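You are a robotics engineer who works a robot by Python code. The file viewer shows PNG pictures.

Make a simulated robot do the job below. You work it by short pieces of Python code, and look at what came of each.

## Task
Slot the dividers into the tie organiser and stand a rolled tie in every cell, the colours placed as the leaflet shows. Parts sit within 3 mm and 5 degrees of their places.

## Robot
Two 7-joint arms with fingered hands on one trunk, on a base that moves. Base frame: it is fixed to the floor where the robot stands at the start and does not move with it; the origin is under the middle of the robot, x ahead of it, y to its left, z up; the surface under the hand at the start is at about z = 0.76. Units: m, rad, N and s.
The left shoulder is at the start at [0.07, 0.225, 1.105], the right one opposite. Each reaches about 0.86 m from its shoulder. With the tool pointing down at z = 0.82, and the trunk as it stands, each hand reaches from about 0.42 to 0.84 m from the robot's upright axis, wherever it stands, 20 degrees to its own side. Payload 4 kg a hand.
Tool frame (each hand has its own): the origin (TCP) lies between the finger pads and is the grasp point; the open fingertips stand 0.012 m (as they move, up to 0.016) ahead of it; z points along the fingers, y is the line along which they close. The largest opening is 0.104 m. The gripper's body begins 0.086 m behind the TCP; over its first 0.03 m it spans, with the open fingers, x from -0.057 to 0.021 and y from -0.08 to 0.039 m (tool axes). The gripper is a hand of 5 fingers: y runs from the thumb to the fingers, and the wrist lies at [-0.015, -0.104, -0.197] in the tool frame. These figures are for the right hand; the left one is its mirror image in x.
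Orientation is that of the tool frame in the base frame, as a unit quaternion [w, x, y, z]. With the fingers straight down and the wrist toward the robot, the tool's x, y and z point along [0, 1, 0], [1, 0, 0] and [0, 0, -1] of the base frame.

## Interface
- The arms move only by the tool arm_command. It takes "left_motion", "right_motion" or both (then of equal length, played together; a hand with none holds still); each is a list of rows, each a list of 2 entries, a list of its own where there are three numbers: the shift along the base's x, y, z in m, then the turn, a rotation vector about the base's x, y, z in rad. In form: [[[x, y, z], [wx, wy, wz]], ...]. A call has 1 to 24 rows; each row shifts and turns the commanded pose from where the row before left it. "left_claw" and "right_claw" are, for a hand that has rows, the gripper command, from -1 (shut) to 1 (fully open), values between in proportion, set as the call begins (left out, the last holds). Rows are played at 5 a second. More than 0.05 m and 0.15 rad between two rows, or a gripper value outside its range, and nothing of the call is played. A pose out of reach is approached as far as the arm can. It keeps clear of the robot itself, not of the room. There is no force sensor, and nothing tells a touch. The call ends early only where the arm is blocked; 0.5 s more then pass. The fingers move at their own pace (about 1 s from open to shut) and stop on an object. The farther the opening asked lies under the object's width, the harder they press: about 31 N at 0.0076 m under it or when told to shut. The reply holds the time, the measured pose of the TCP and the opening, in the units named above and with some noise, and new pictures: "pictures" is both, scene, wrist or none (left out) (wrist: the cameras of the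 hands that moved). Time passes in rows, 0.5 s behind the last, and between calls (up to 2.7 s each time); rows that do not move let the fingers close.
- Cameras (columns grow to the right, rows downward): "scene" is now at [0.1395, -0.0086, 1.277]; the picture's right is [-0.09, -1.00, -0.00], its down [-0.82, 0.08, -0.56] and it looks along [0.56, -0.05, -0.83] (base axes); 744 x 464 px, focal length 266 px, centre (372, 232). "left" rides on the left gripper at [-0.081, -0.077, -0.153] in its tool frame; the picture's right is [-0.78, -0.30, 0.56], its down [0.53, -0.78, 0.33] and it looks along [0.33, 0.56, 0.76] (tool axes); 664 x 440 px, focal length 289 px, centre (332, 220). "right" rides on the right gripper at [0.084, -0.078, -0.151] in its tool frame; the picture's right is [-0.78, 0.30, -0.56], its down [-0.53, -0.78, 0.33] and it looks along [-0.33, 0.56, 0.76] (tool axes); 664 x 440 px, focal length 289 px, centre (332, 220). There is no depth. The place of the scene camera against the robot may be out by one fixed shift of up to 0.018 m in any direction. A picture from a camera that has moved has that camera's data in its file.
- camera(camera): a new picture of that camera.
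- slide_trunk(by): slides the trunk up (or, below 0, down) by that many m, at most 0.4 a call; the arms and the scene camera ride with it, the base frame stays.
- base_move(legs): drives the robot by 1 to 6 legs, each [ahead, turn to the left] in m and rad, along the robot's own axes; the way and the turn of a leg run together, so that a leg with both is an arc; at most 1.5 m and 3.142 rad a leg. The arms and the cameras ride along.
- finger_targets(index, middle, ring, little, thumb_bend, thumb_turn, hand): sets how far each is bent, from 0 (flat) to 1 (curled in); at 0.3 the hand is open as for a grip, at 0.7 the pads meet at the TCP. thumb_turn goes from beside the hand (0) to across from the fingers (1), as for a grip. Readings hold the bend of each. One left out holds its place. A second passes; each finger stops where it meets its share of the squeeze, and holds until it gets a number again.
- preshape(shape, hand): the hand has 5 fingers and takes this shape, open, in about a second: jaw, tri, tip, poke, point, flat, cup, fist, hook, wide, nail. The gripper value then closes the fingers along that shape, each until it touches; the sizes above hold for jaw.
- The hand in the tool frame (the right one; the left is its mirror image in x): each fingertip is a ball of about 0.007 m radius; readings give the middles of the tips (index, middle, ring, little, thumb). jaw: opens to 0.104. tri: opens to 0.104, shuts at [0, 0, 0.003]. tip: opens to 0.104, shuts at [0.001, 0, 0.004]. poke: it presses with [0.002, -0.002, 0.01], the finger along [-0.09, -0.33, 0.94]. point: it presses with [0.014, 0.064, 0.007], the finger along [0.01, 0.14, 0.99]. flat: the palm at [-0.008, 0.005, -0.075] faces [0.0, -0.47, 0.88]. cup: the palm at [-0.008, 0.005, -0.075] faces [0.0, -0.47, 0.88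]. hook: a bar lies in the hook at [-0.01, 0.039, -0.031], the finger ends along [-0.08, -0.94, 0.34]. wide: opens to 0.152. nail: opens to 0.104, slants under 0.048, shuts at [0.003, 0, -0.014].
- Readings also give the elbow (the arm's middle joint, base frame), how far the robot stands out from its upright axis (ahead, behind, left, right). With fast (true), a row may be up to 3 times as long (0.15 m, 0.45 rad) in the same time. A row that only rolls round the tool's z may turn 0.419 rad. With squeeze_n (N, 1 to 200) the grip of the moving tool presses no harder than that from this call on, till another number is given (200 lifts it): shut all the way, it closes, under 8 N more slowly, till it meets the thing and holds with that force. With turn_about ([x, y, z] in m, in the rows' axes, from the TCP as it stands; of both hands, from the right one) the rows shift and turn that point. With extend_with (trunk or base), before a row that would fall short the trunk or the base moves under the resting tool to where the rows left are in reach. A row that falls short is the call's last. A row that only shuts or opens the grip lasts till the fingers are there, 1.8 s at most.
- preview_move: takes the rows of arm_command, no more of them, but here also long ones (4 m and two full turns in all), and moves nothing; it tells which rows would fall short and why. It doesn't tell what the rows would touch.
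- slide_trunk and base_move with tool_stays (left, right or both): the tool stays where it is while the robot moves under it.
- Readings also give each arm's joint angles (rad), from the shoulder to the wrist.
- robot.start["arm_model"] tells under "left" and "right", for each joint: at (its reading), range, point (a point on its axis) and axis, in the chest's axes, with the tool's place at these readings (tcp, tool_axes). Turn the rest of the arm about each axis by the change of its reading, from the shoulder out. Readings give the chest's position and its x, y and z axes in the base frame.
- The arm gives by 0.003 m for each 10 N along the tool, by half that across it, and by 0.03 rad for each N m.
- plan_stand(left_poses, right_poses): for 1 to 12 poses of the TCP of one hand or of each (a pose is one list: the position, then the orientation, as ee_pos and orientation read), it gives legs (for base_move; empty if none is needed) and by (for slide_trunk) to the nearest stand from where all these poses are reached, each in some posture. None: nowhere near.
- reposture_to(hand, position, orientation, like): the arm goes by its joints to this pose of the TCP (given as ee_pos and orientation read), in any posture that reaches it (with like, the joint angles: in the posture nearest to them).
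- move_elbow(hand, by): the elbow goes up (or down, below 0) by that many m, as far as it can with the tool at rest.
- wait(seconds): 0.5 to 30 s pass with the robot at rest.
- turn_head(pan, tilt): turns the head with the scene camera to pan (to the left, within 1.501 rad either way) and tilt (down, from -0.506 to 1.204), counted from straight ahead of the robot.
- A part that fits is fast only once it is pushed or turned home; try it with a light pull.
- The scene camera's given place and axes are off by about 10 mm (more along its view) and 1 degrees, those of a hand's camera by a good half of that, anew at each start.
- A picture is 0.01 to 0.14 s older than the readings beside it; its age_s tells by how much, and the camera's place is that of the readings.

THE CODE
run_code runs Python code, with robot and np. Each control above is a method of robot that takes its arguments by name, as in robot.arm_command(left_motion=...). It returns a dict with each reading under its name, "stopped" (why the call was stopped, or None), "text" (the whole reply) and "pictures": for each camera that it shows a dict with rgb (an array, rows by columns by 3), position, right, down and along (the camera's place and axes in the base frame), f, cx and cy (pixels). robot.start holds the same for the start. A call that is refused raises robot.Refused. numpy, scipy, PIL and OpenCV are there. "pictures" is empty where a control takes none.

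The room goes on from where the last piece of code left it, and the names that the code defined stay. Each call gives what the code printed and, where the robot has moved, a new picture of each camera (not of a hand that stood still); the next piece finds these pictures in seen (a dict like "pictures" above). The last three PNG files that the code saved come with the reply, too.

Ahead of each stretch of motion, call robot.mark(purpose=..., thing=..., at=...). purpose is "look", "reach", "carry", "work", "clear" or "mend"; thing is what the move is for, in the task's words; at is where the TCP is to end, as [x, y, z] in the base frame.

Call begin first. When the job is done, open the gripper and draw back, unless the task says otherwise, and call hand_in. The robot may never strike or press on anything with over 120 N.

Request:
begin()

```text
The code runs in /workdir/runs/start0.
clock: 0.0
left_ee_pos: [0.5426, 0.0569, 1.0305]
left_orientation: [0.0, 0.707, 0.707, 0.001]
left_opening: 0.104
left_shape: jaw
left_bend: [0.3, 0.3, 0.3, 0.3, 0.3, 0.97]
left_fingertips: [[-0.006, 0.0585, 0.003], [0.0106, 0.0585, 0.004], [0.0276, 0.06, -0.0003], [0.0429, 0.057, -0.0186], [0.0003, -0.0588, 0.002]]
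left_joint angles: [1.312, 0.305, -0.853, 1.85, 0.757, -2.011, 1.026]
left_elbow: [0.382, 0.3107, 1.0354]
right_ee_pos: [0.3534, -0.3715, 1.0153]
right_orientation: [0.0, 0.707, 0.707, 0.0]
right_opening: 0.1039
right_shape: jaw
right_bend: [0.3, 0.3, 0.3, 0.3, 0.3, 0.97]
right_fingertips: [[0.0061, 0.0577, 0.003], [-0.0107, 0.0591, 0.005], [-0.0282, 0.0592, 0.0002], [-0.0425, 0.0571, -0.019], [-0.0004, -0.0593, 0.0018]]
right_joint angles: [0.562, 2.358, -0.511, 2.421, 1.831, -0.634, 0.534]
right_elbow: [-0.0356, -0.4651, 1.3061]
trunk travel left (down, up): [-0.6, 0.34]
robot x, y, heading: [-0.0005, 0.0004, -0.002]
stands out: [0.619, 0.27, 0.382, 0.542]
chest position: [-0.0007, 0.0005, 1.1047]
chest axes: [[1.0, 0.0, -0.0001], [0.0, 1.0, 0.0001], [0.0001, -0.0001, 1.0]]
head pan, tilt: [-0.094, 0.976]
at 0 s; pictures: scene, right, left
```

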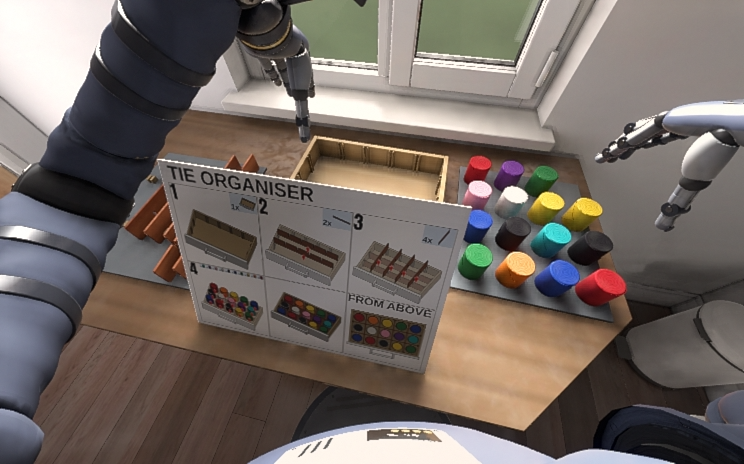

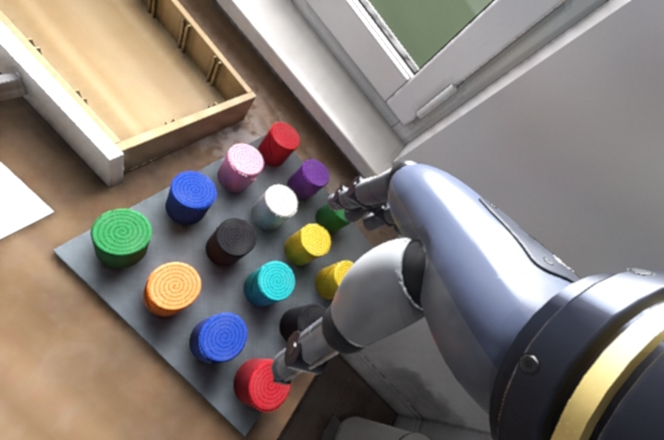

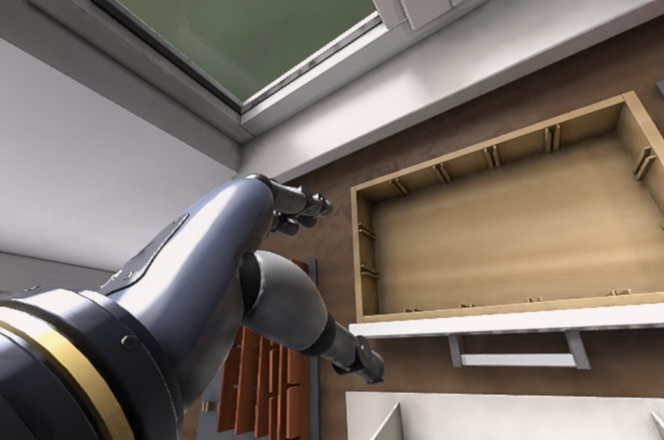

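```python
from PIL import Image
import cv2, json
s=robot.start
print(s.keys())
print(json.dumps(s['arm_model'],default=lambda o:np.array(o).tolist())[:3000])
for k,v in s['pictures'].items():
    print(k,{a:(b if a!='rgb' else b.shape) for a,b in v.items()})
def crop(p,box,scale,name,interp=Image.LANCZOS):
    im=Image.fromarray(np.array(p['rgb']).astype(np.uint8)).crop(box)
    im=im.resize((int(im.width*scale),int(im.height*scale)),interp); im.save(name); return im
P0=s['pictures']
crop(P0['scene'],(150,150,480,385),4,'a.png')
crop(P0['scene'],(335,285,445,370),10,'b.png')
crop(P0['scene'],(440,140,640,330),5,'c.png')
```

```text
dict_keys(['stopped', 'text', 'clock', 'left_ee_pos', 'left_orientation', 'left_opening', 'left_shape', 'left_bend', 'left_fingertips', 'left_joint angles', 'left_elbow', 'right_ee_pos', 'right_orientation', 'right_opening', 'right_shape', 'right_bend', 'right_fingertips', 'right_joint angles', 'right_elbow', 'trunk travel left (down, up)', 'robot x, y, heading', 'stands out', 'chest position', 'chest axes', 'head pan, tilt', 'pictures', 'arm_model'])
{"left": {"at": [1.31231, 0.30613, -0.85399, 1.84987, 0.75712, -2.0101, 1.0259], "range": [[-1.15192, 2.96706], [-0.40143, 2.56563], [-2.56563, 2.56563], [0.03491, 2.51327], [-2.86234, 2.86234], [-2.00713, 2.00713], [-3.00197, 3.00197]], "point": [[0.0698, 0.1551, 0.0001], [0.0698, 0.2251, 0.0001], [0.1611, 0.255, -0.0241], [0.3818, 0.3102, -0.0688], [0.4134, 0.2353, -0.0086], [0.4384, 0.0721, 0.1225], [0.4715, 0.0721, 0.0786]], "axis": [[0.0, -1.0, 0.0001], [0.2556, 0.0001, 0.9668], [-0.9218, -0.3013, 0.2437], [-0.0012, -0.6266, -0.7794], [-0.1186, 0.774, -0.622], [-0.6829, -0.5183, -0.5147], [-0.602, 0.0001, 0.7985]], "slides": [false, false, false, false, false, false, false], "tcp": [0.5429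, 0.0571, -0.0747], "tool_axes": [[0.0, 1.0, -0.0001], [1.0, 0.0, 0.0002], [0.0002, -0.0001, -1.0]]}, "right": {"at": [0.56165, 2.35846, -0.51208, 2.42095, 1.83172, -0.63321, 0.53337], "range": [[-1.15192, 2.96706], [-0.40143, 2.56563], [-2.56563, 2.56563], [0.03491, 2.51327], [-2.86234, 2.86234], [-2.00713, 2.00713], [-3.00197, 3.00197]], "point": [[0.0698, -0.1549, 0.0001], [0.0698, -0.2249, 0.0001], [0.0325, -0.2947, 0.0595], [-0.0363, -0.4646, 0.2015], [0.0611, -0.4493, 0.1785], [0.2491, -0.3858, 0.1074], [0.2822, -0.3858, 0.0635]], "axis": [[0.0, -1.0, 0.0001], [-0.8463, -0.0001, -0.5326], [-0.3775, -0.7054, 0.5999], [0.0871, 0.6179, 0.7814], [0.892, 0.3009, -0.3374], [0.4061, -0.8612, 0.3056], [0.6015, 0.0001, -0.7989]], "slides": [false, false, false, false, false, false, false], "tcp": [0.3535, -0.3708, -0.0899], "tool_axes": [[0.0, 1.0, 0.0002], [1.0, 0.0, -0.0004], [-0.0004, 0.0002, -1.0]]}}
scene {'position': array([ 0.1395, -0.0086,  1.277 ]), 'right': array([-9.390e-02, -9.956e-01, -1.000e-04]), 'down': array([-0.8243,  0.0778, -0.5608]), 'along': array([ 0.5583, -0.0526, -0.8279]), 'f': 266.4, 'cx': 372.0, 'cy': 232.0, 'age_s': 0.053, 'rgb': (464, 744, 3)}
right {'position': array([ 0.2752, -0.2868,  1.1649]), 'right': array([ 0.2964, -0.7763,  0.5563]), 'down': array([-0.7774, -0.5345, -0.3315]), 'along': array([ 0.5547, -0.3342, -0.7619]), 'f': 289.2, 'cx': 332.0, 'cy': 220.0, 'age_s': 0.023, 'rgb': (440, 664, 3)}
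left {'position': array([ 0.467 , -0.0234,  1.1832]), 'right': array([-0.2966, -0.7767, -0.5557]), 'down': array([-0.7764,  0.5349, -0.3333]), 'along': array([ 0.5561,  0.3326, -0.7617]), 'f': 289.2, 'cx': 332.0, 'cy': 220.0, 'age_s': 0.054, 'rgb': (440, 664, 3)}
at 0 s; pictures: a.png, b.png, c.png
```

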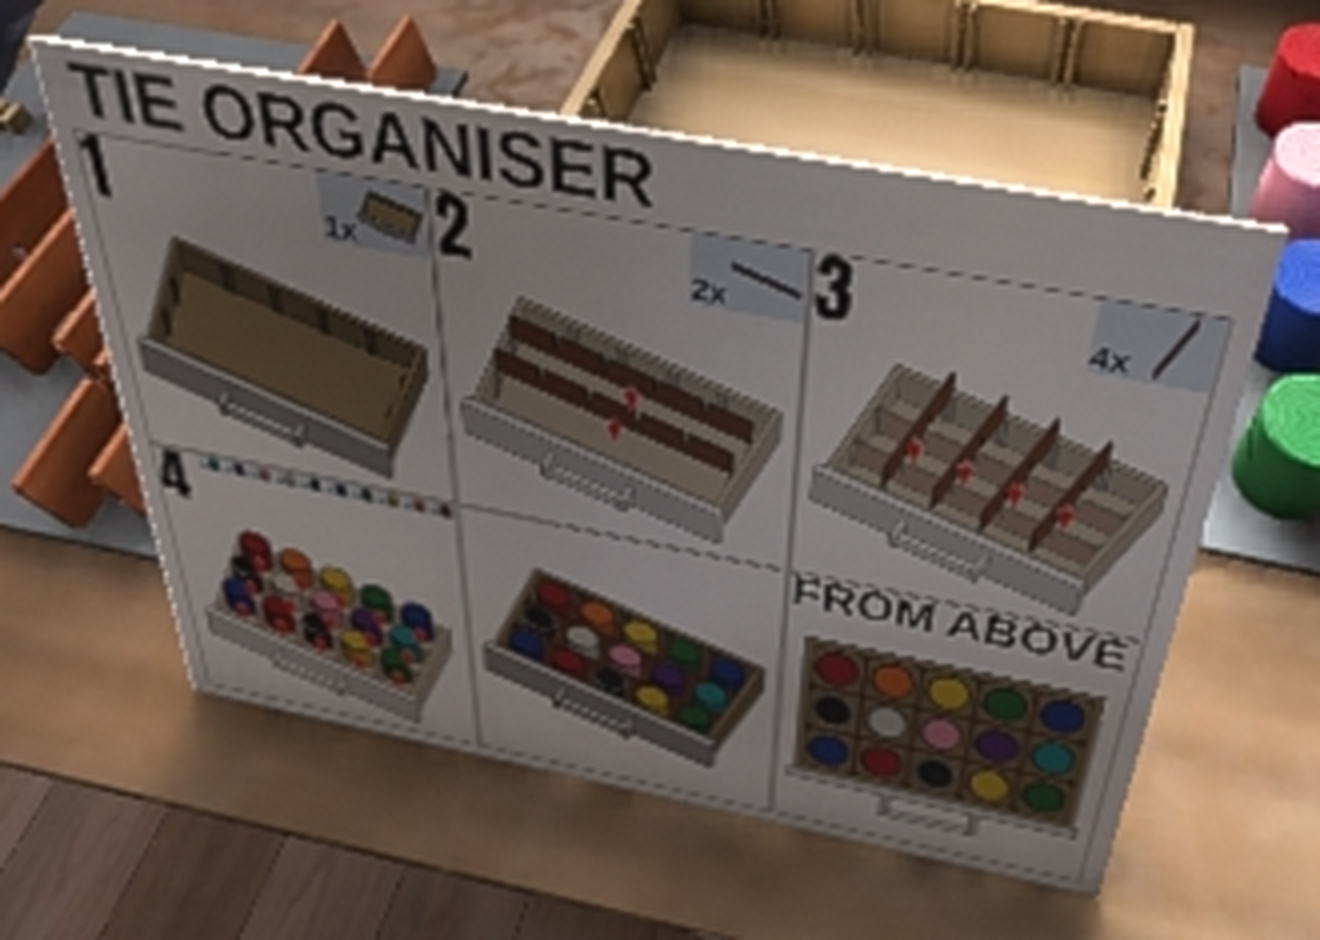

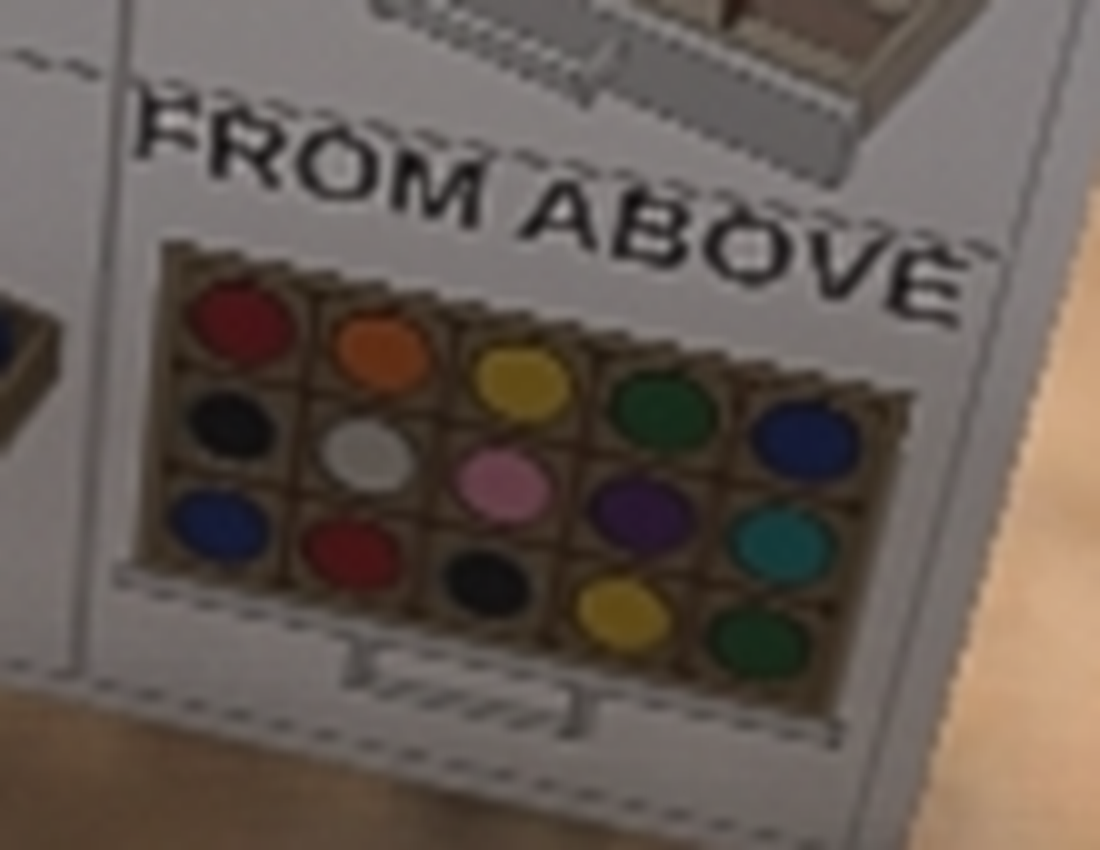

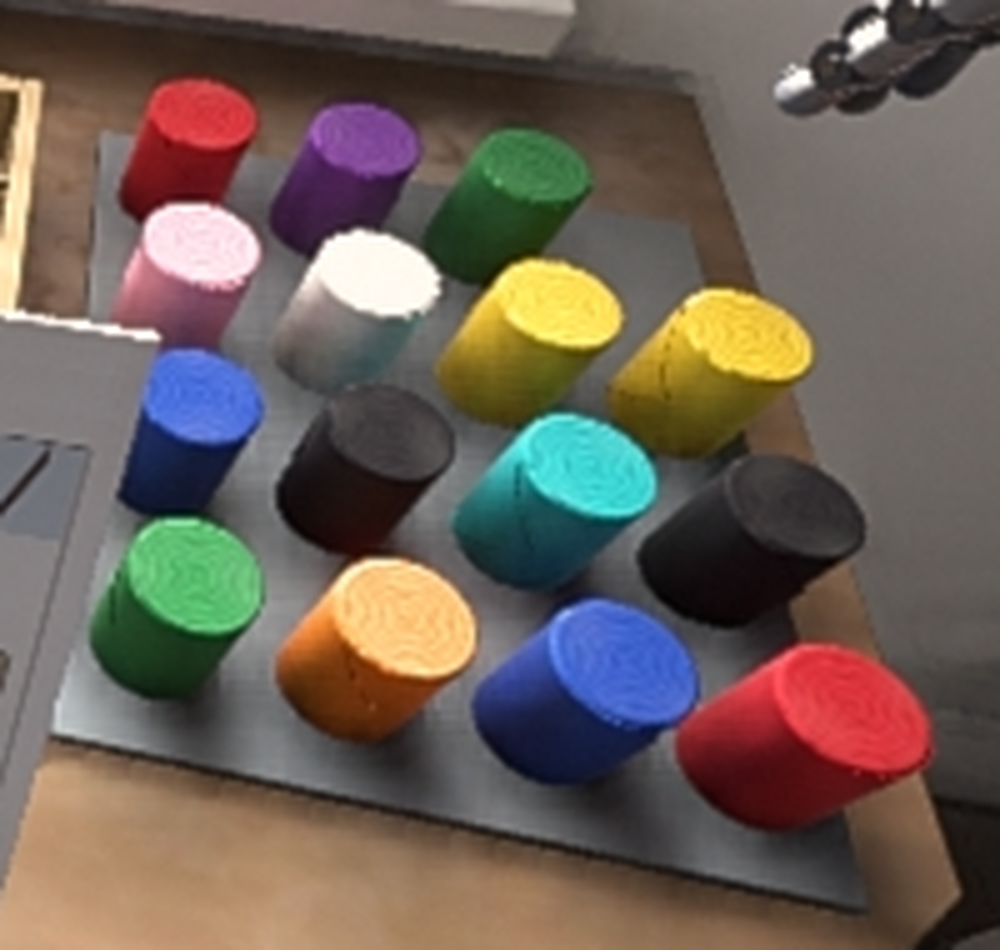

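```python
def ray(p,u,v):
    d=np.array(p['along'])+np.array(p['right'])*(u-p['cx'])/p['f']+np.array(p['down'])*(v-p['cy'])/p['f']
    return np.array(p['position'],float),d/np.linalg.norm(d)
def unp(p,u,v,z):
    o,d=ray(p,u,v); return o+d*(z-o[2])/d[2]
def proj(p,X):
    X=np.asarray(X,float); d=X-np.array(p['position'])
    a=d@np.array(p['along']); 
    return np.stack([p['cx']+p['f']*(d@np.array(p['right']))/a,p['cy']+p['f']*(d@np.array(p['down']))/a],-1)
def tri(*obs):
    A=np.zeros((3,3));b=np.zeros(3);R=[]
    for p,u,v in obs:
        o,d=ray(p,u,v);M=np.eye(3)-np.outer(d,d);A+=M;b+=M@o;R.append((o,d))
    X=np.linalg.solve(A,b)
    return X,[float(np.linalg.norm(np.cross(X-o,d))) for o,d in R]
from PIL import ImageDraw
def gcrop(p,box,scale,name,step=10,pts=None,lines=None,gamma=1.0):
    a=np.array(p['rgb']).astype(np.float32)
    if gamma!=1: a=255*(a/255)**gamma
    im=Image.fromarray(a.astype(np.uint8)).crop(box)
    im=im.resize((int(im.width*scale),int(im.height*scale)),Image.BICUBIC)
    d=ImageDraw.Draw(im)
    f=lambda u,v:((u+0.5-box[0])*scale,(v+0.5-box[1])*scale)
    if step:
        for u in range((box[0]//step+1)*step,box[2],step):
            x=f(u,0)[0]; d.line([x,0,x,6],fill=(255,255,0)); d.text((x-8,7),str(u),fill=(255,255,0))
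        for v in range((box[1]//step+1)*step,box[3],step):
            y=f(0,v)[1]; d.line([0,y,6,y],fill=(255,255,0)); d.text((8,y-5),str(v),fill=(255,255,0))
    if pts is not None:
        for u,v in pts:
            x,y=f(u,v); d.ellipse([x-2,y-2,x+2,y+2],outline=(0,255,255))
    if lines is not None:
        for L in lines:
            d.line([f(*q) for q in L],fill=(0,255,0))
    im.save(name)
np.set_printoptions(precision=4,suppress=True,linewidth=150)
gcrop(P0['left'],(335,80,664,400),4,'a.png',20)
gcrop(P0['left'],(180,250,350,440),6,'b.png',20,gamma=0.7)
gcrop(P0['scene'],(80,130,300,310),6,'c.png',20)
```

```text
at 0 s; pictures: a.png, b.png, c.png
```

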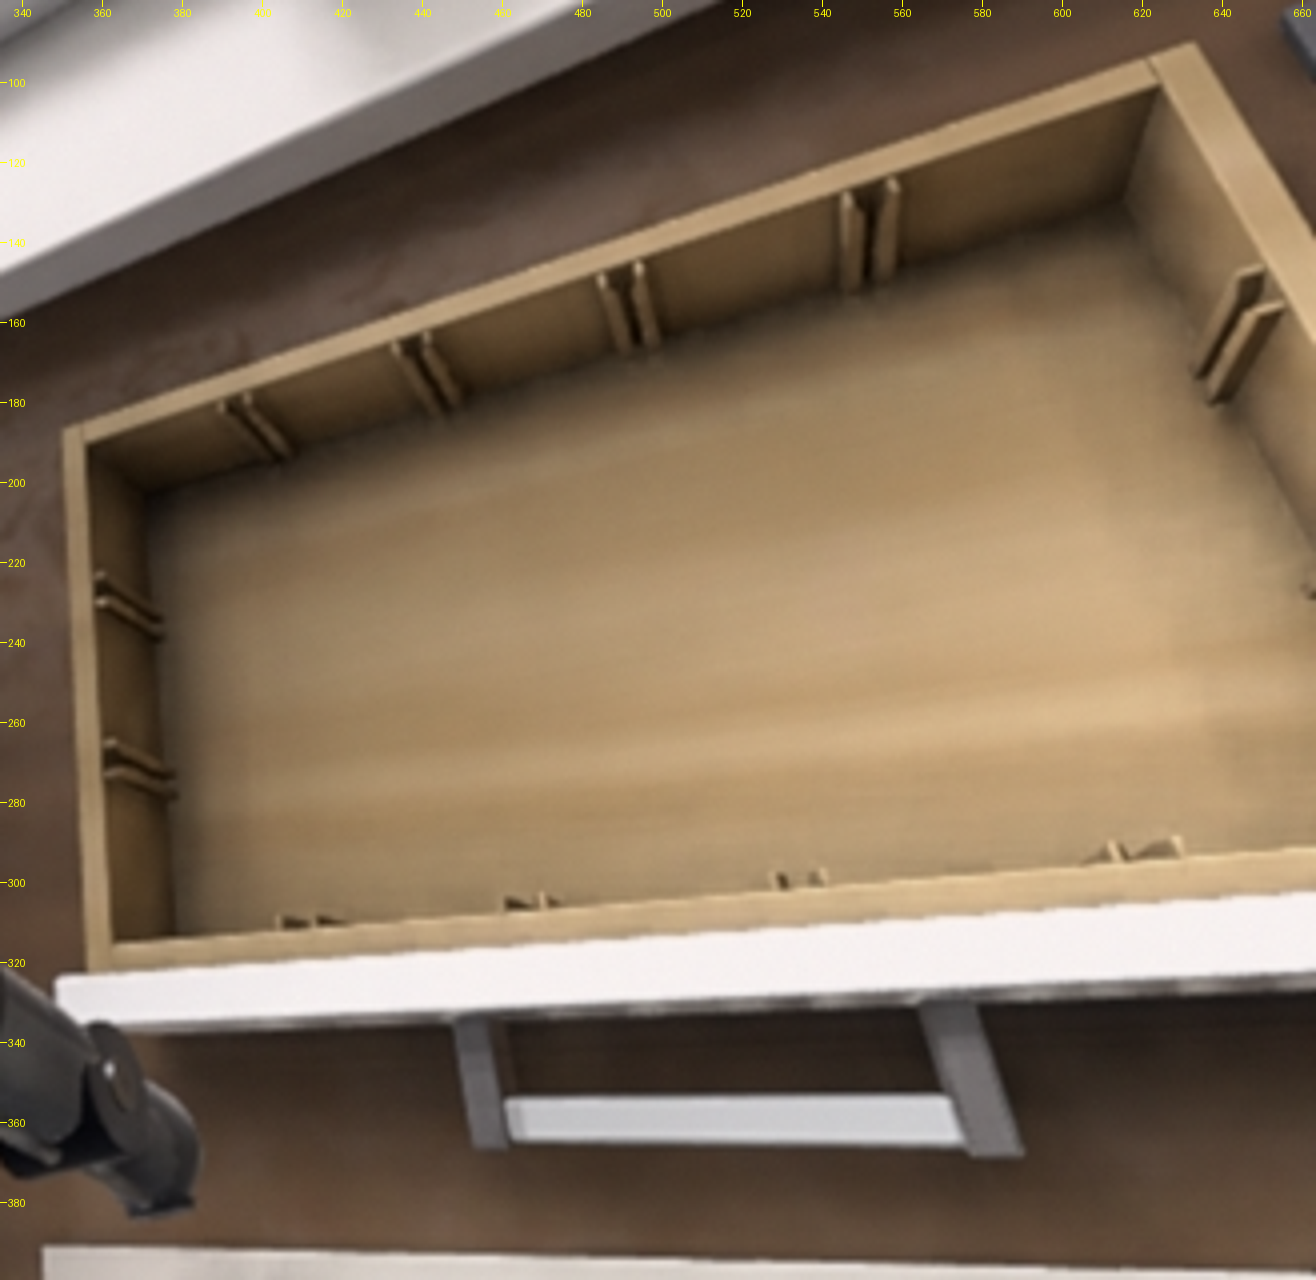

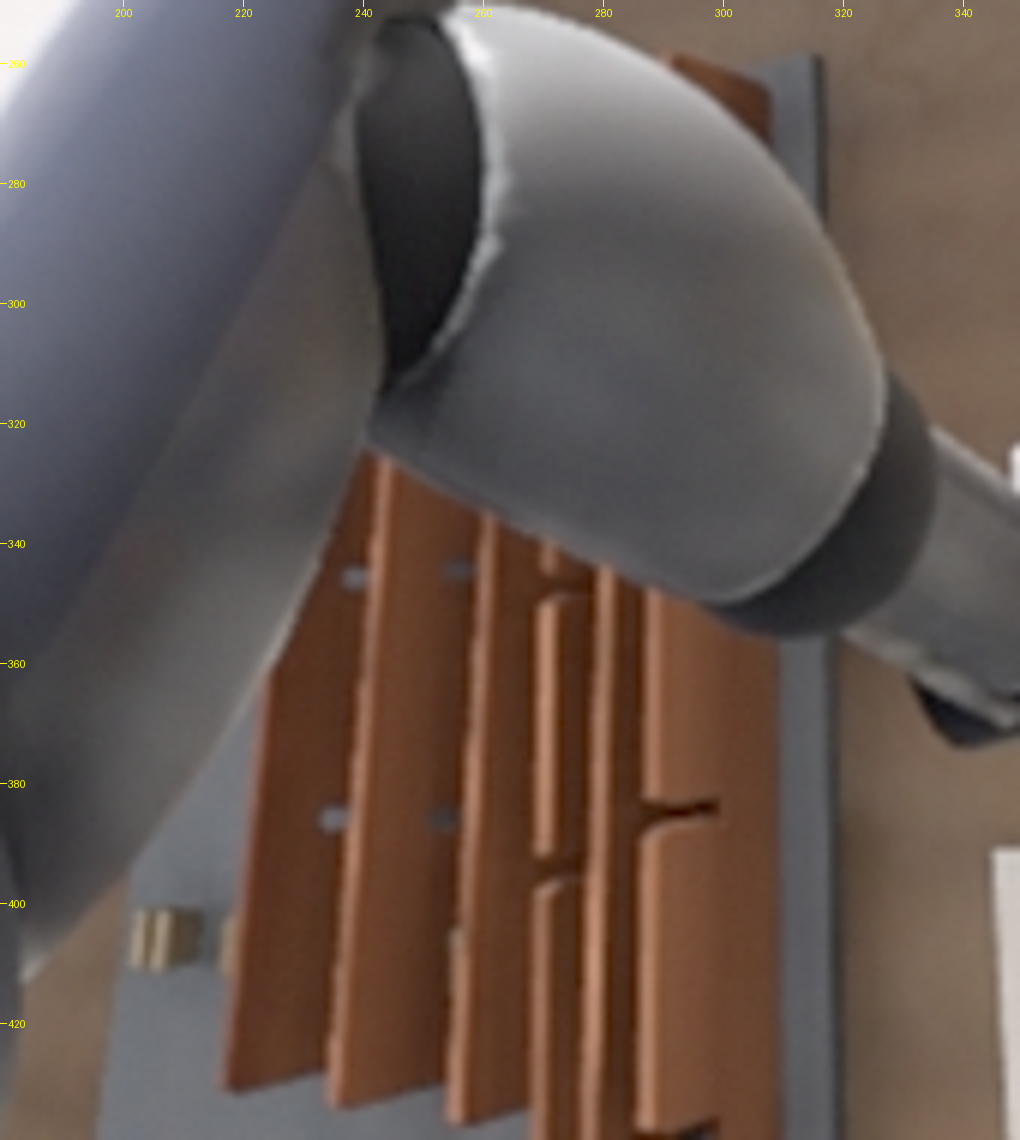

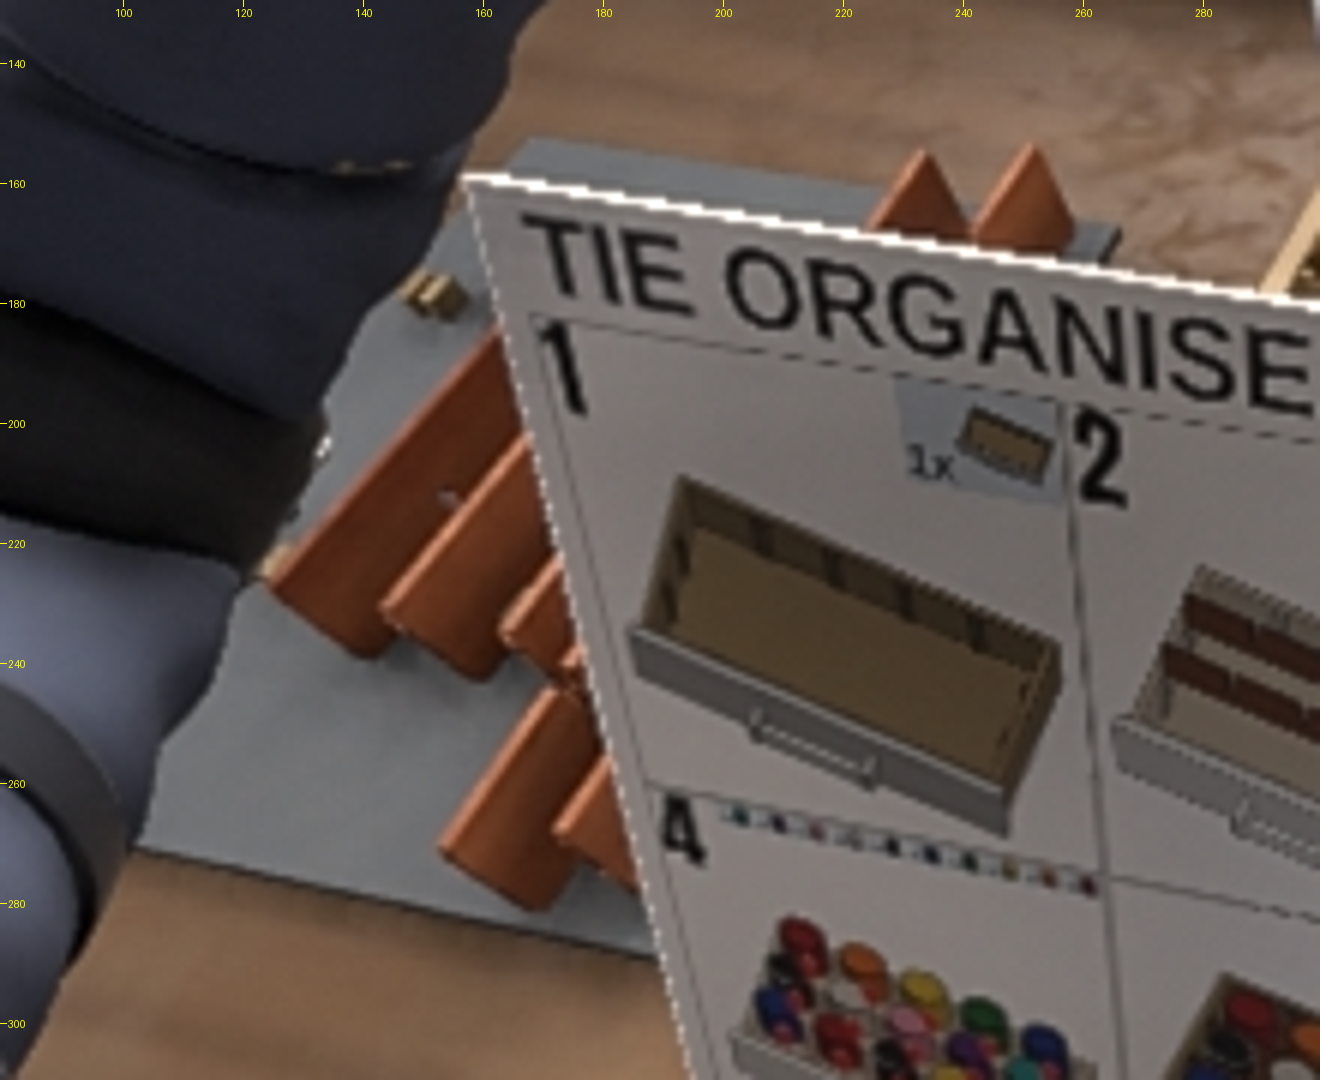

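```python
gcrop(P0['scene'],(280,125,470,215),7,'a.png',10)
gcrop(P0['right'],(0,0,270,250),5,'b.png',10)
gcrop(P0['left'],(330,370,664,440),4,'c.png',20)
```

```text
at 0 s; pictures: a.png, b.png, c.png
```

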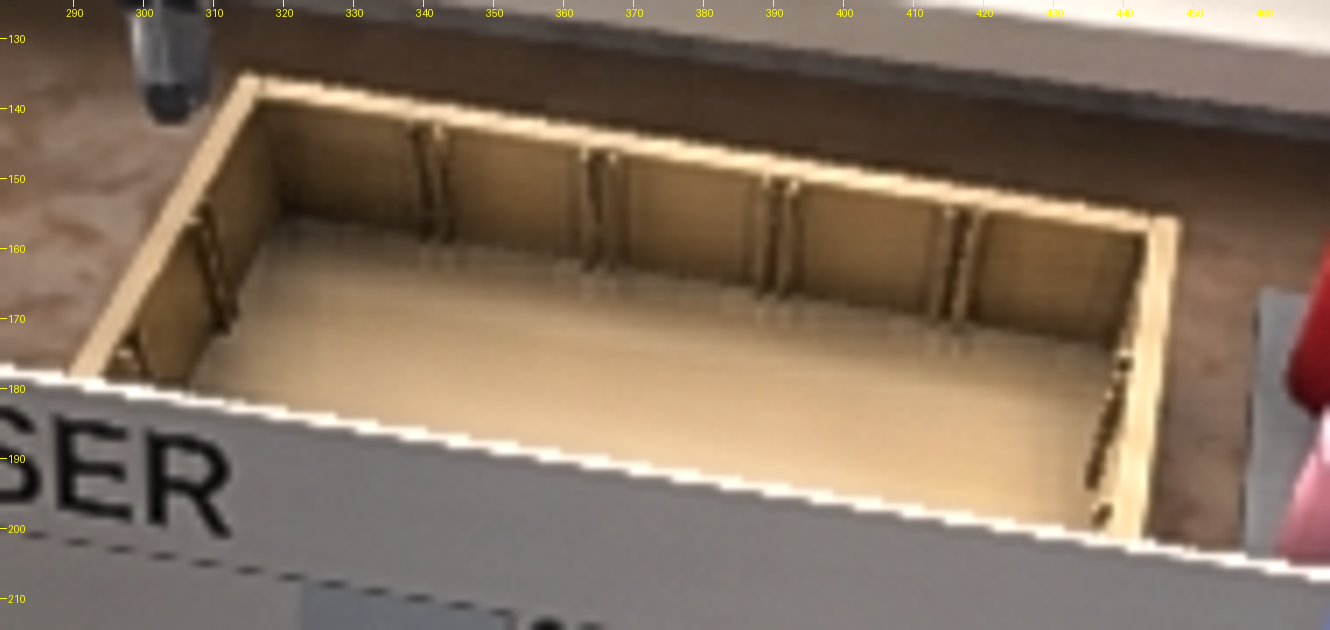

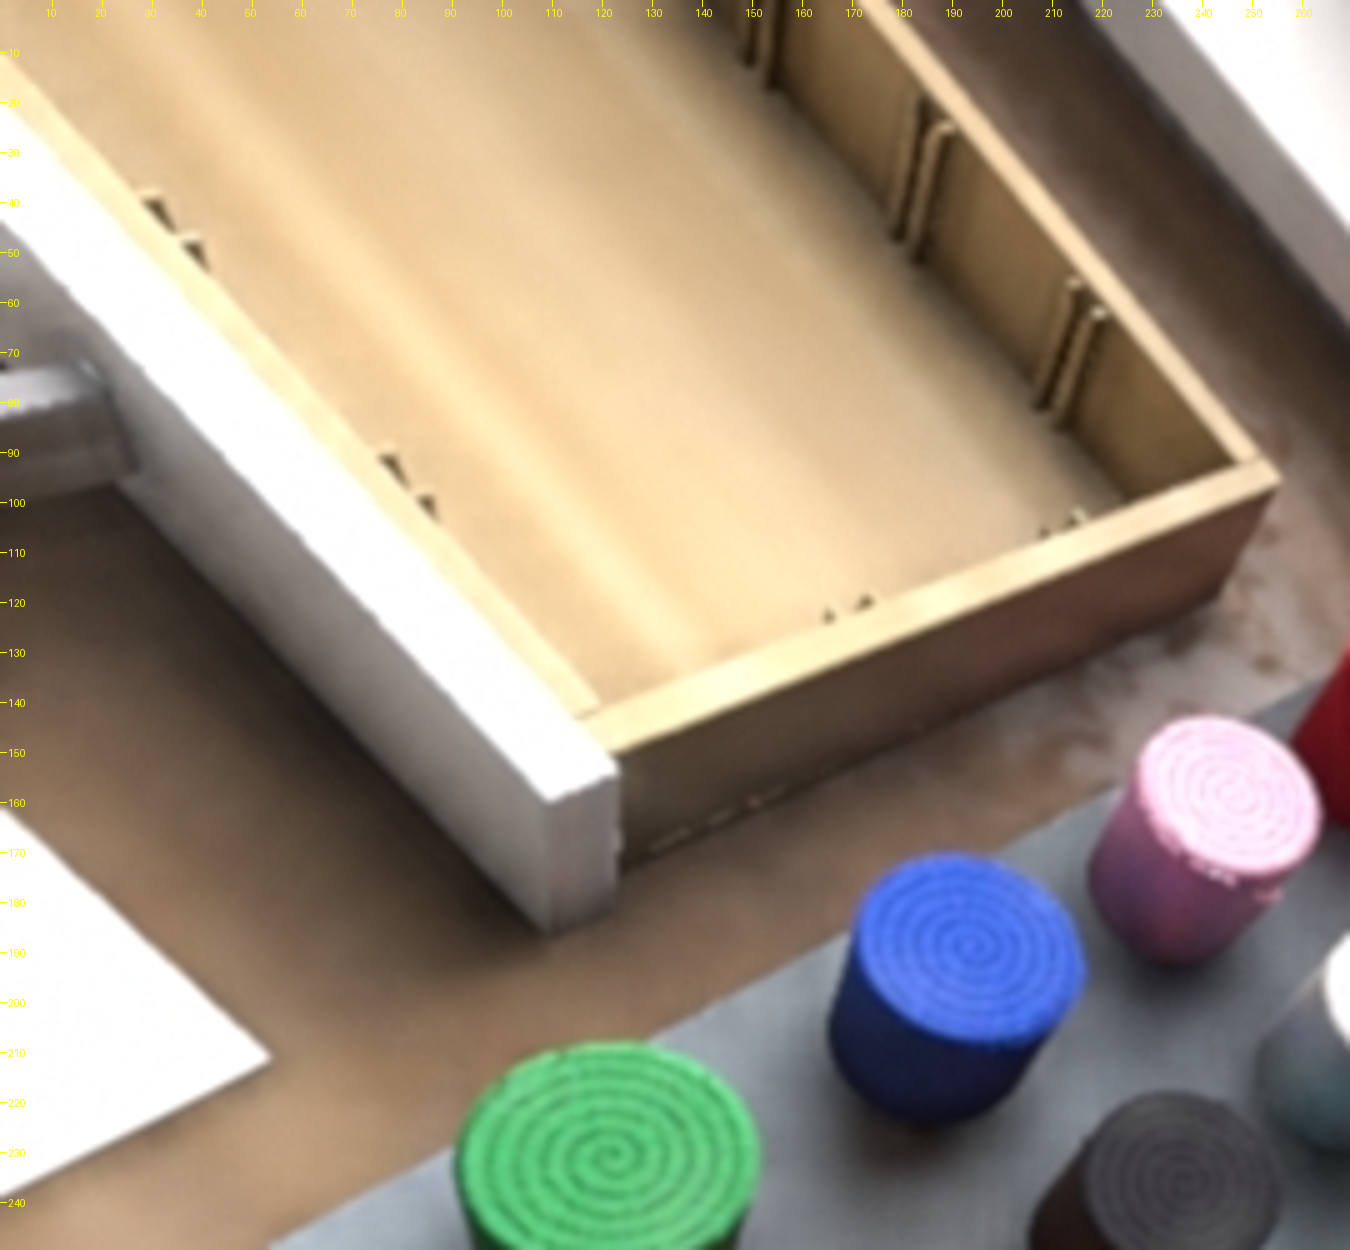

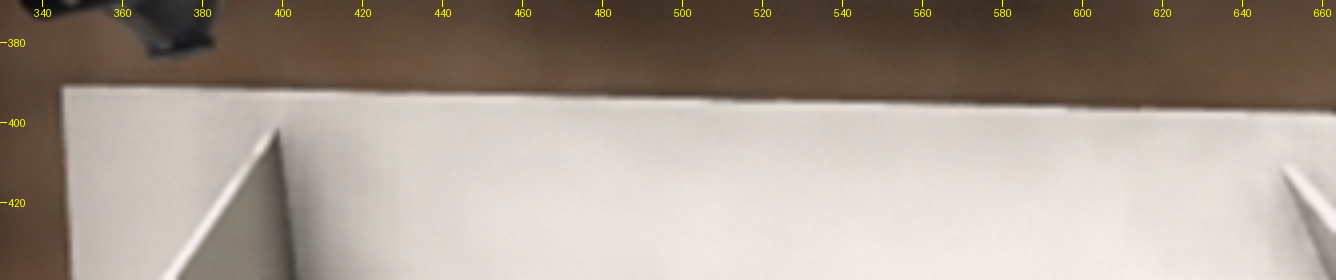

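```python
S,L,R=P0['scene'],P0['left'],P0['right']
print('BR',tri((S,448,156),(L,633,90),(R,255.5,95)))
print('BR LR',tri((L,633,90),(R,255.5,95)))
print('BR SR',tri((S,448,156),(R,255.5,95)))
print('BR SL',tri((S,448,156),(L,633,90)))
print('BL',tri((S,314,135),(L,350,186.5)))
print('rib4',tri((L,551.5,126),(R,216.5,59)), tri((S,417,154),(L,551.5,126),(R,216.5,59)))
print('rib3',tri((L,489.5,146.5),(R,186.5,22)))
print('front rib4',tri((L,620,290),(R,81,94)))
print('front rib3',tri((L,534,298),(R,34,42)))
for nm,(u,v) in dict(bl=(198,322),br=(425,372),tbl=(524,430),tr=(632,322),matR1=(450,287),matR2=(613,321),matR3=(459,166),matR4=(578,184),matL1=(102,271),matL2=(168,153),matL3=(266,168)).items(): print(nm,unp(S,u,v,0.76))
print('stand',unp(L,345,391,0.76),unp(R,54,211,0.76))
for z in (0.95,1.0,1.03,1.05): print(z,unp(S,157,159,z),unp(S,471,207,z))
for nm,s_,r_ in [('green',(477,256),(121.5,230)),('blue',(479,219.5),(194,189)),('pink',(480,189),(246,158)),('orange',(521,264),(173,285)),('teal',(556.5,233),(273,280))]:
    print(nm,tri((S,*s_),(R,*r_)))
```

```text
BR (array([ 0.6447, -0.2421,  0.8269]), [0.008986194686138989, 0.004062322169670581, 0.007596864140975309])
BR LR (array([ 0.6479, -0.2415,  0.8169]), [0.0027907251484474436, 0.0027907251484474856])
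BR SR (array([ 0.6318, -0.2419,  0.8386]), [0.007201600600220318, 0.007201600600220471])
BR SL (array([ 0.644 , -0.2402,  0.8339]), [0.005698664706812833, 0.005698664706812871])
BL (array([0.7543, 0.0823, 0.8387]), [0.004518745814087458, 0.004518745814087424])
rib4 (array([ 0.6629, -0.1681,  0.8137]), [0.004676516066082524, 0.004676516066082516]) (array([ 0.6594, -0.1689,  0.8252]), [0.009312015386596971, 0.002749339187585717, 0.010122690683238041])
rib3 (array([ 0.6855, -0.1058,  0.8137]), [0.004711111479103025, 0.004711111479102998])
front rib4 (array([ 0.4834, -0.1043,  0.8106]), [0.0037255587840809264, 0.003725558784081004])
front rib3 (array([ 0.5056, -0.0408,  0.8122]), [0.0038442915239218518, 0.0038442915239217793])
bl [0.3129 0.3085 0.76  ]
br [ 0.1885 -0.1052  0.76  ]
tbl [ 0.0947 -0.2424  0.76  ]
tr [ 0.2351 -0.5157  0.76  ]
matR1 [ 0.3371 -0.1883  0.76  ]
matR2 [ 0.2403 -0.4808  0.76  ]
matR3 [ 0.6887 -0.3065  0.76  ]
matR4 [ 0.5906 -0.6035  0.76  ]
matL1 [0.4422 0.5413 0.76  ]
matL2 [0.8231 0.5281 0.76  ]
matL3 [0.7315 0.2337 0.76  ]
stand [0.503  0.2407 0.76  ] [ 0.3677 -0.1519  0.76  ]
0.95 [0.5566 0.3453 0.95  ] [ 0.3929 -0.1899  0.95  ]
1.0 [0.4928 0.2912 1.    ] [ 0.3541 -0.1622  1.    ]
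1.03 [0.4546 0.2587 1.03  ] [ 0.3309 -0.1456  1.03  ]
1.05 [0.4291 0.2371 1.05  ] [ 0.3154 -0.1345  1.05  ]
green (array([ 0.3624, -0.2276,  0.8379]), [0.0005647533949226062, 0.0005647533949226397])
blue (array([ 0.4393, -0.2556,  0.8428]), [0.0026410815718295915, 0.0026410815718294744])
pink (array([ 0.5161, -0.2819,  0.8459]), [0.004067671470663039, 0.004067671470662882])
orange (array([ 0.3343, -0.2947,  0.8499]), [0.0007760178557771802, 0.0007760178557772405])
teal (array([ 0.3823, -0.3779,  0.864 ]), [0.0010297945802531711, 0.0010297945802530321])
at 0 s; pictures: none, as the robot has not moved
```

```python
from scipy.spatial.transform import Rotation as Rot
from scipy.optimize import least_squares
TH=np.radians(-18.7)
def T2B(u,v,z): return np.array([np.cos(TH)*u-np.sin(TH)*v,np.sin(TH)*u+np.cos(TH)*v,z])
def B2T(X):
    X=np.asarray(X,float); return np.stack([np.cos(TH)*X[...,0]+np.sin(TH)*X[...,1],-np.sin(TH)*X[...,0]+np.cos(TH)*X[...,1],X[...,2]],-1)
def q2R(q): return Rot.from_quat([q[1],q[2],q[3],q[0]]).as_matrix()
def R2q(Rm):
    q=Rot.from_matrix(Rm).as_quat(); return [float(q[3]),float(q[0]),float(q[1]),float(q[2])]
R0=np.array([[0,1,0],[1,0,0],[0,0,-1.]])
def Rz(a): return Rot.from_rotvec([0,0,a]).as_matrix()
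def Rdown(yawT): return Rz(TH+np.radians(yawT))@R0   # tool y at yawT degrees from table u
AM=robot.start['arm_model']
def fk(hand,q,chest):
    m=AM[hand]; Rm=np.eye(3); t=np.zeros(3); pts=[]
    for i in range(7):
        p=np.array(m['point'][i]);a=np.array(m['axis'][i]);a=a/np.linalg.norm(a)
        pts.append(Rm@p+t)
        Ri=Rot.from_rotvec(a*(q[i]-m['at'][i])).as_matrix()
        t=t+Rm@(p-Ri@p); Rm=Rm@Ri
    return Rm@np.array(m['tcp'])+t+chest, Rm@np.array(m['tool_axes']).T, np.array(pts)+chest
print(fk('left',s['left_joint angles'],np.array(s['chest position'])))
print('wall',B2T(unp(S,690,307,0)),B2T(unp(S,740,315,0)))
print('sill',[B2T(unp(S,221,104,z)) for z in (0.85,0.9)],[B2T(unp(S,552,141,z)) for z in (0.85,0.9)])
print('sill tri',B2T(tri((S,552,141),(R,377,166))[0]),tri((S,552,141),(R,377,166))[1])
print('table', B2T(unp(S,524,430,.76)),B2T(unp(S,632,322,.76)),B2T(unp(S,578,154,.76)),B2T(unp(S,85,296,.76)))
for nm,(u,v) in dict(L1=(287.5,400),S1=(279.5,400),L2=(270,400),S2=(257,400),S3=(238.5,400),S4=(221,400)).items(): print(nm,B2T(unp(L,u,v,0.81)))
r=robot.preview_move(left_motion=[[[0.0,0.25,0.0],[0,0,-1.8]]])
print(r['text']); print(r.keys())
```

```text
(array([0.542 , 0.0573, 1.0302]), array([[ 0.0003,  1.    , -0.0001],
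       [ 1.    , -0.0003, -0.0007],
       [-0.0007, -0.0001, -1.    ]]), array([[0.0691, 0.1556, 1.1048],
       [0.0691, 0.2256, 1.1048],
       [0.1604, 0.2554, 1.0806],
       [0.3812, 0.3104, 1.0358],
       [0.4127, 0.2355, 1.0961],
       [0.4375, 0.0724, 1.2274],
       [0.4706, 0.0724, 1.1835]]))
wall [ 0.9039 -1.3702  0.    ] [ 0.9152 -1.5865  0.    ]
sill [array([0.7484, 0.6272, 0.85  ]), array([0.6766, 0.558 , 0.9   ])] [array([ 0.7901, -0.2742,  0.85  ]), array([ 0.7134, -0.2378,  0.9   ])]
sill tri [ 0.6792 -0.222   0.9215] [0.0006443950264824918, 0.0006443950264823281]
table [ 0.1674 -0.1992  0.76  ] [ 0.3881 -0.4131  0.76  ] [ 0.8823 -0.4055  0.76  ] [0.1908 0.6445 0.76  ]
L1 [0.391  0.4577 0.81  ]
S1 [0.3903 0.4734 0.81  ]
L2 [0.3895 0.4928 0.81  ]
S2 [0.3883 0.5207 0.81  ]
S3 [0.3865 0.5636 0.81  ]
S4 [0.3846 0.6078 0.81  ]
every row is in reach
left fingertips at the last pose, as now bent (base frame): [[0.524, 0.252, 1.027], [0.54, 0.247, 1.026], [0.557, 0.242, 1.03], [0.572, 0.242, 1.049], [0.556, 0.364, 1.028]]
dict_keys(['stopped', 'text', 'every row is in reach', 'left fingertips at the last pose, as now bent (base frame)', 'pictures'])
at 0 s; pictures: scene
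```

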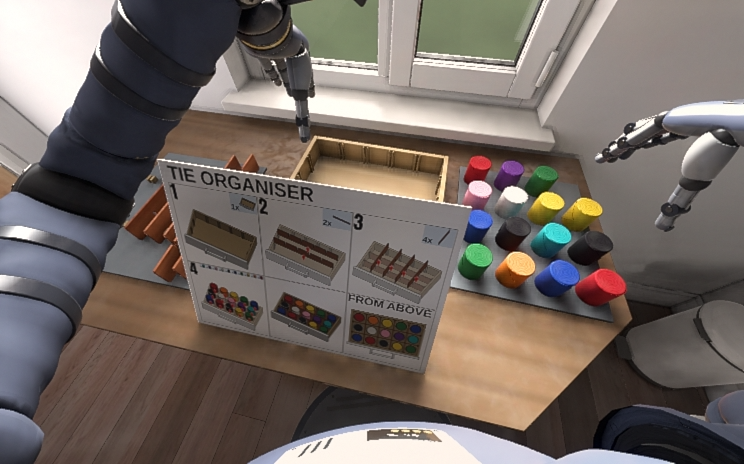

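```python
gcrop(L,(200,0,664,220),3,'a.png',20)
gcrop(R,(190,0,450,220),4,'b.png',20)
gcrop(S,(200,60,600,180),3.4,'c.png',20)
```

```text
at 0 s; pictures: a.png, b.png, c.png
```

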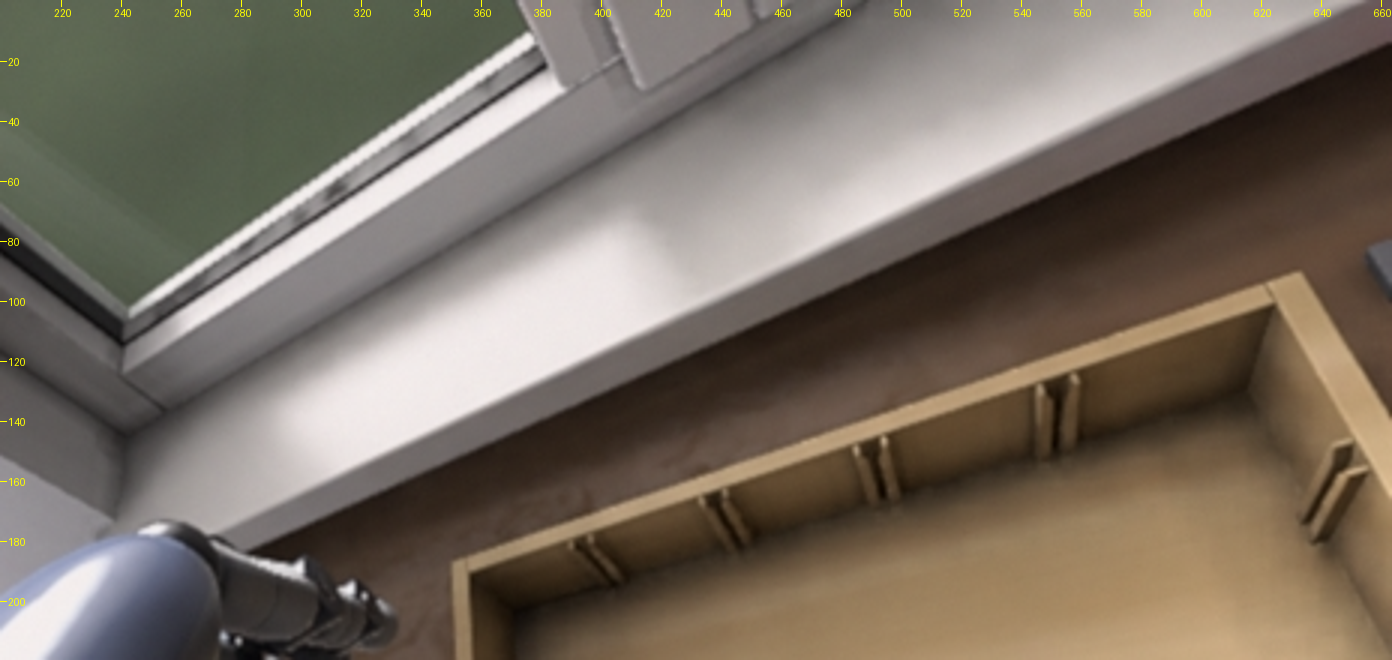

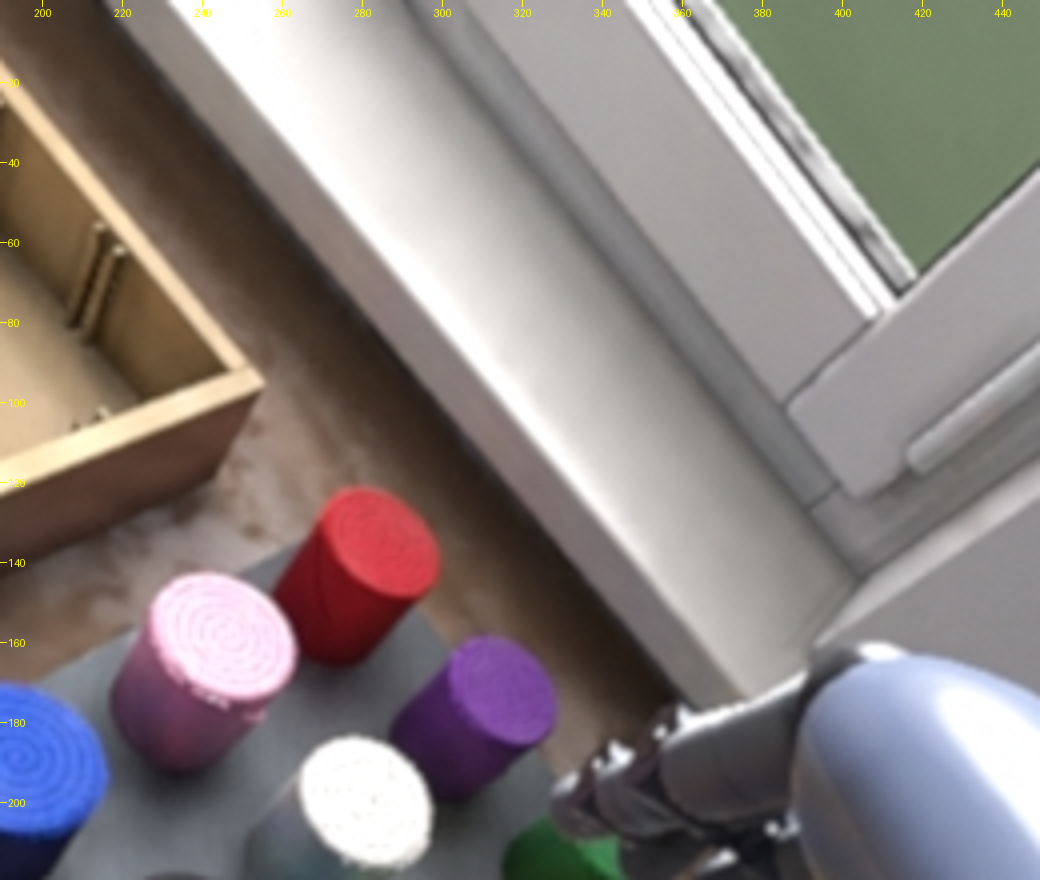

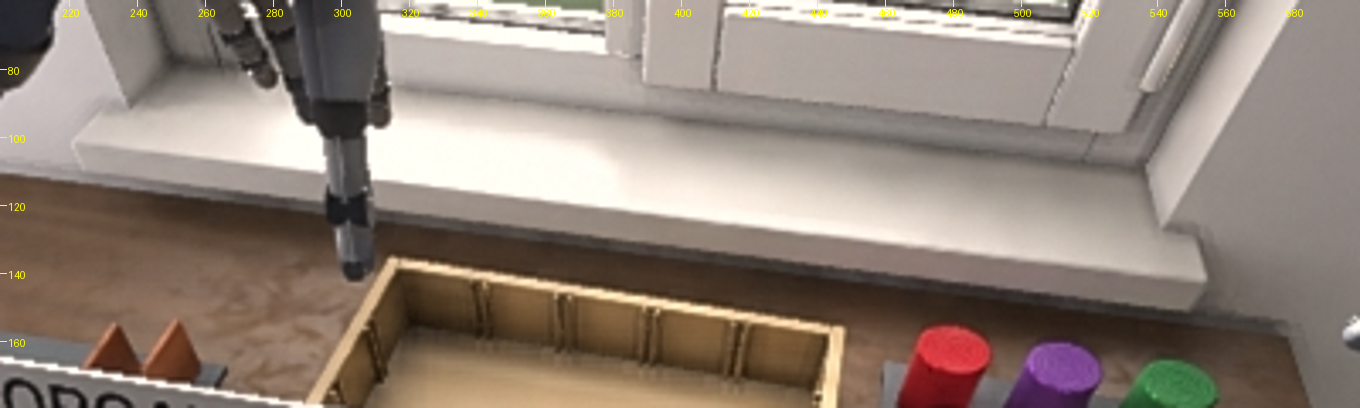

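```python
def plane(p,a,b):
    o,d1=ray(p,*a);_,d2=ray(p,*b);n=np.cross(d1,d2);return o,n/np.linalg.norm(n)
def hit(p,uv,pl):
    o,d=ray(p,*uv);return o+d*((pl[0]-o)@pl[1])/(d@pl[1])
pl=plane(L,(275,176),(655,0))
for uv in [(232,0),(377,173)]: print(B2T(hit(R,uv,pl)))
for uv in [(221,102),(554,141)]: print(B2T(hit(S,uv,pl)))
# leaflet top: assume same width as bottom
for z in (1.01,1.02,1.03,1.04): 
    a,b=B2T(unp(S,157,159,z)),B2T(unp(S,471,207,z)); print(z,a,b,np.linalg.norm(a-b))
print(B2T(unp(S,198,322,.762)),B2T(unp(S,425,372,.762)))
```

```text
[0.8212 0.1669 0.7907]
[ 0.7878 -0.2458  0.8297]
[0.7672 0.6418 0.8435]
[ 0.7323 -0.2508  0.8884]
1.01 [0.3649 0.4195 1.01  ] [ 0.3783 -0.0373  1.01  ] 0.4569978941030472
1.02 [0.3562 0.4051 1.02  ] [ 0.3692 -0.0346  1.02  ] 0.4398818681066784
1.03 [0.3476 0.3908 1.03  ] [ 0.3601 -0.0318  1.03  ] 0.42276584211030954
1.04 [0.339  0.3765 1.04  ] [ 0.351 -0.029  1.04 ] 0.40564981611394074
[0.1972 0.3912 0.762 ] [ 0.212  -0.0389  0.762 ]
at 0 s; pictures: none, as the robot has not moved
```

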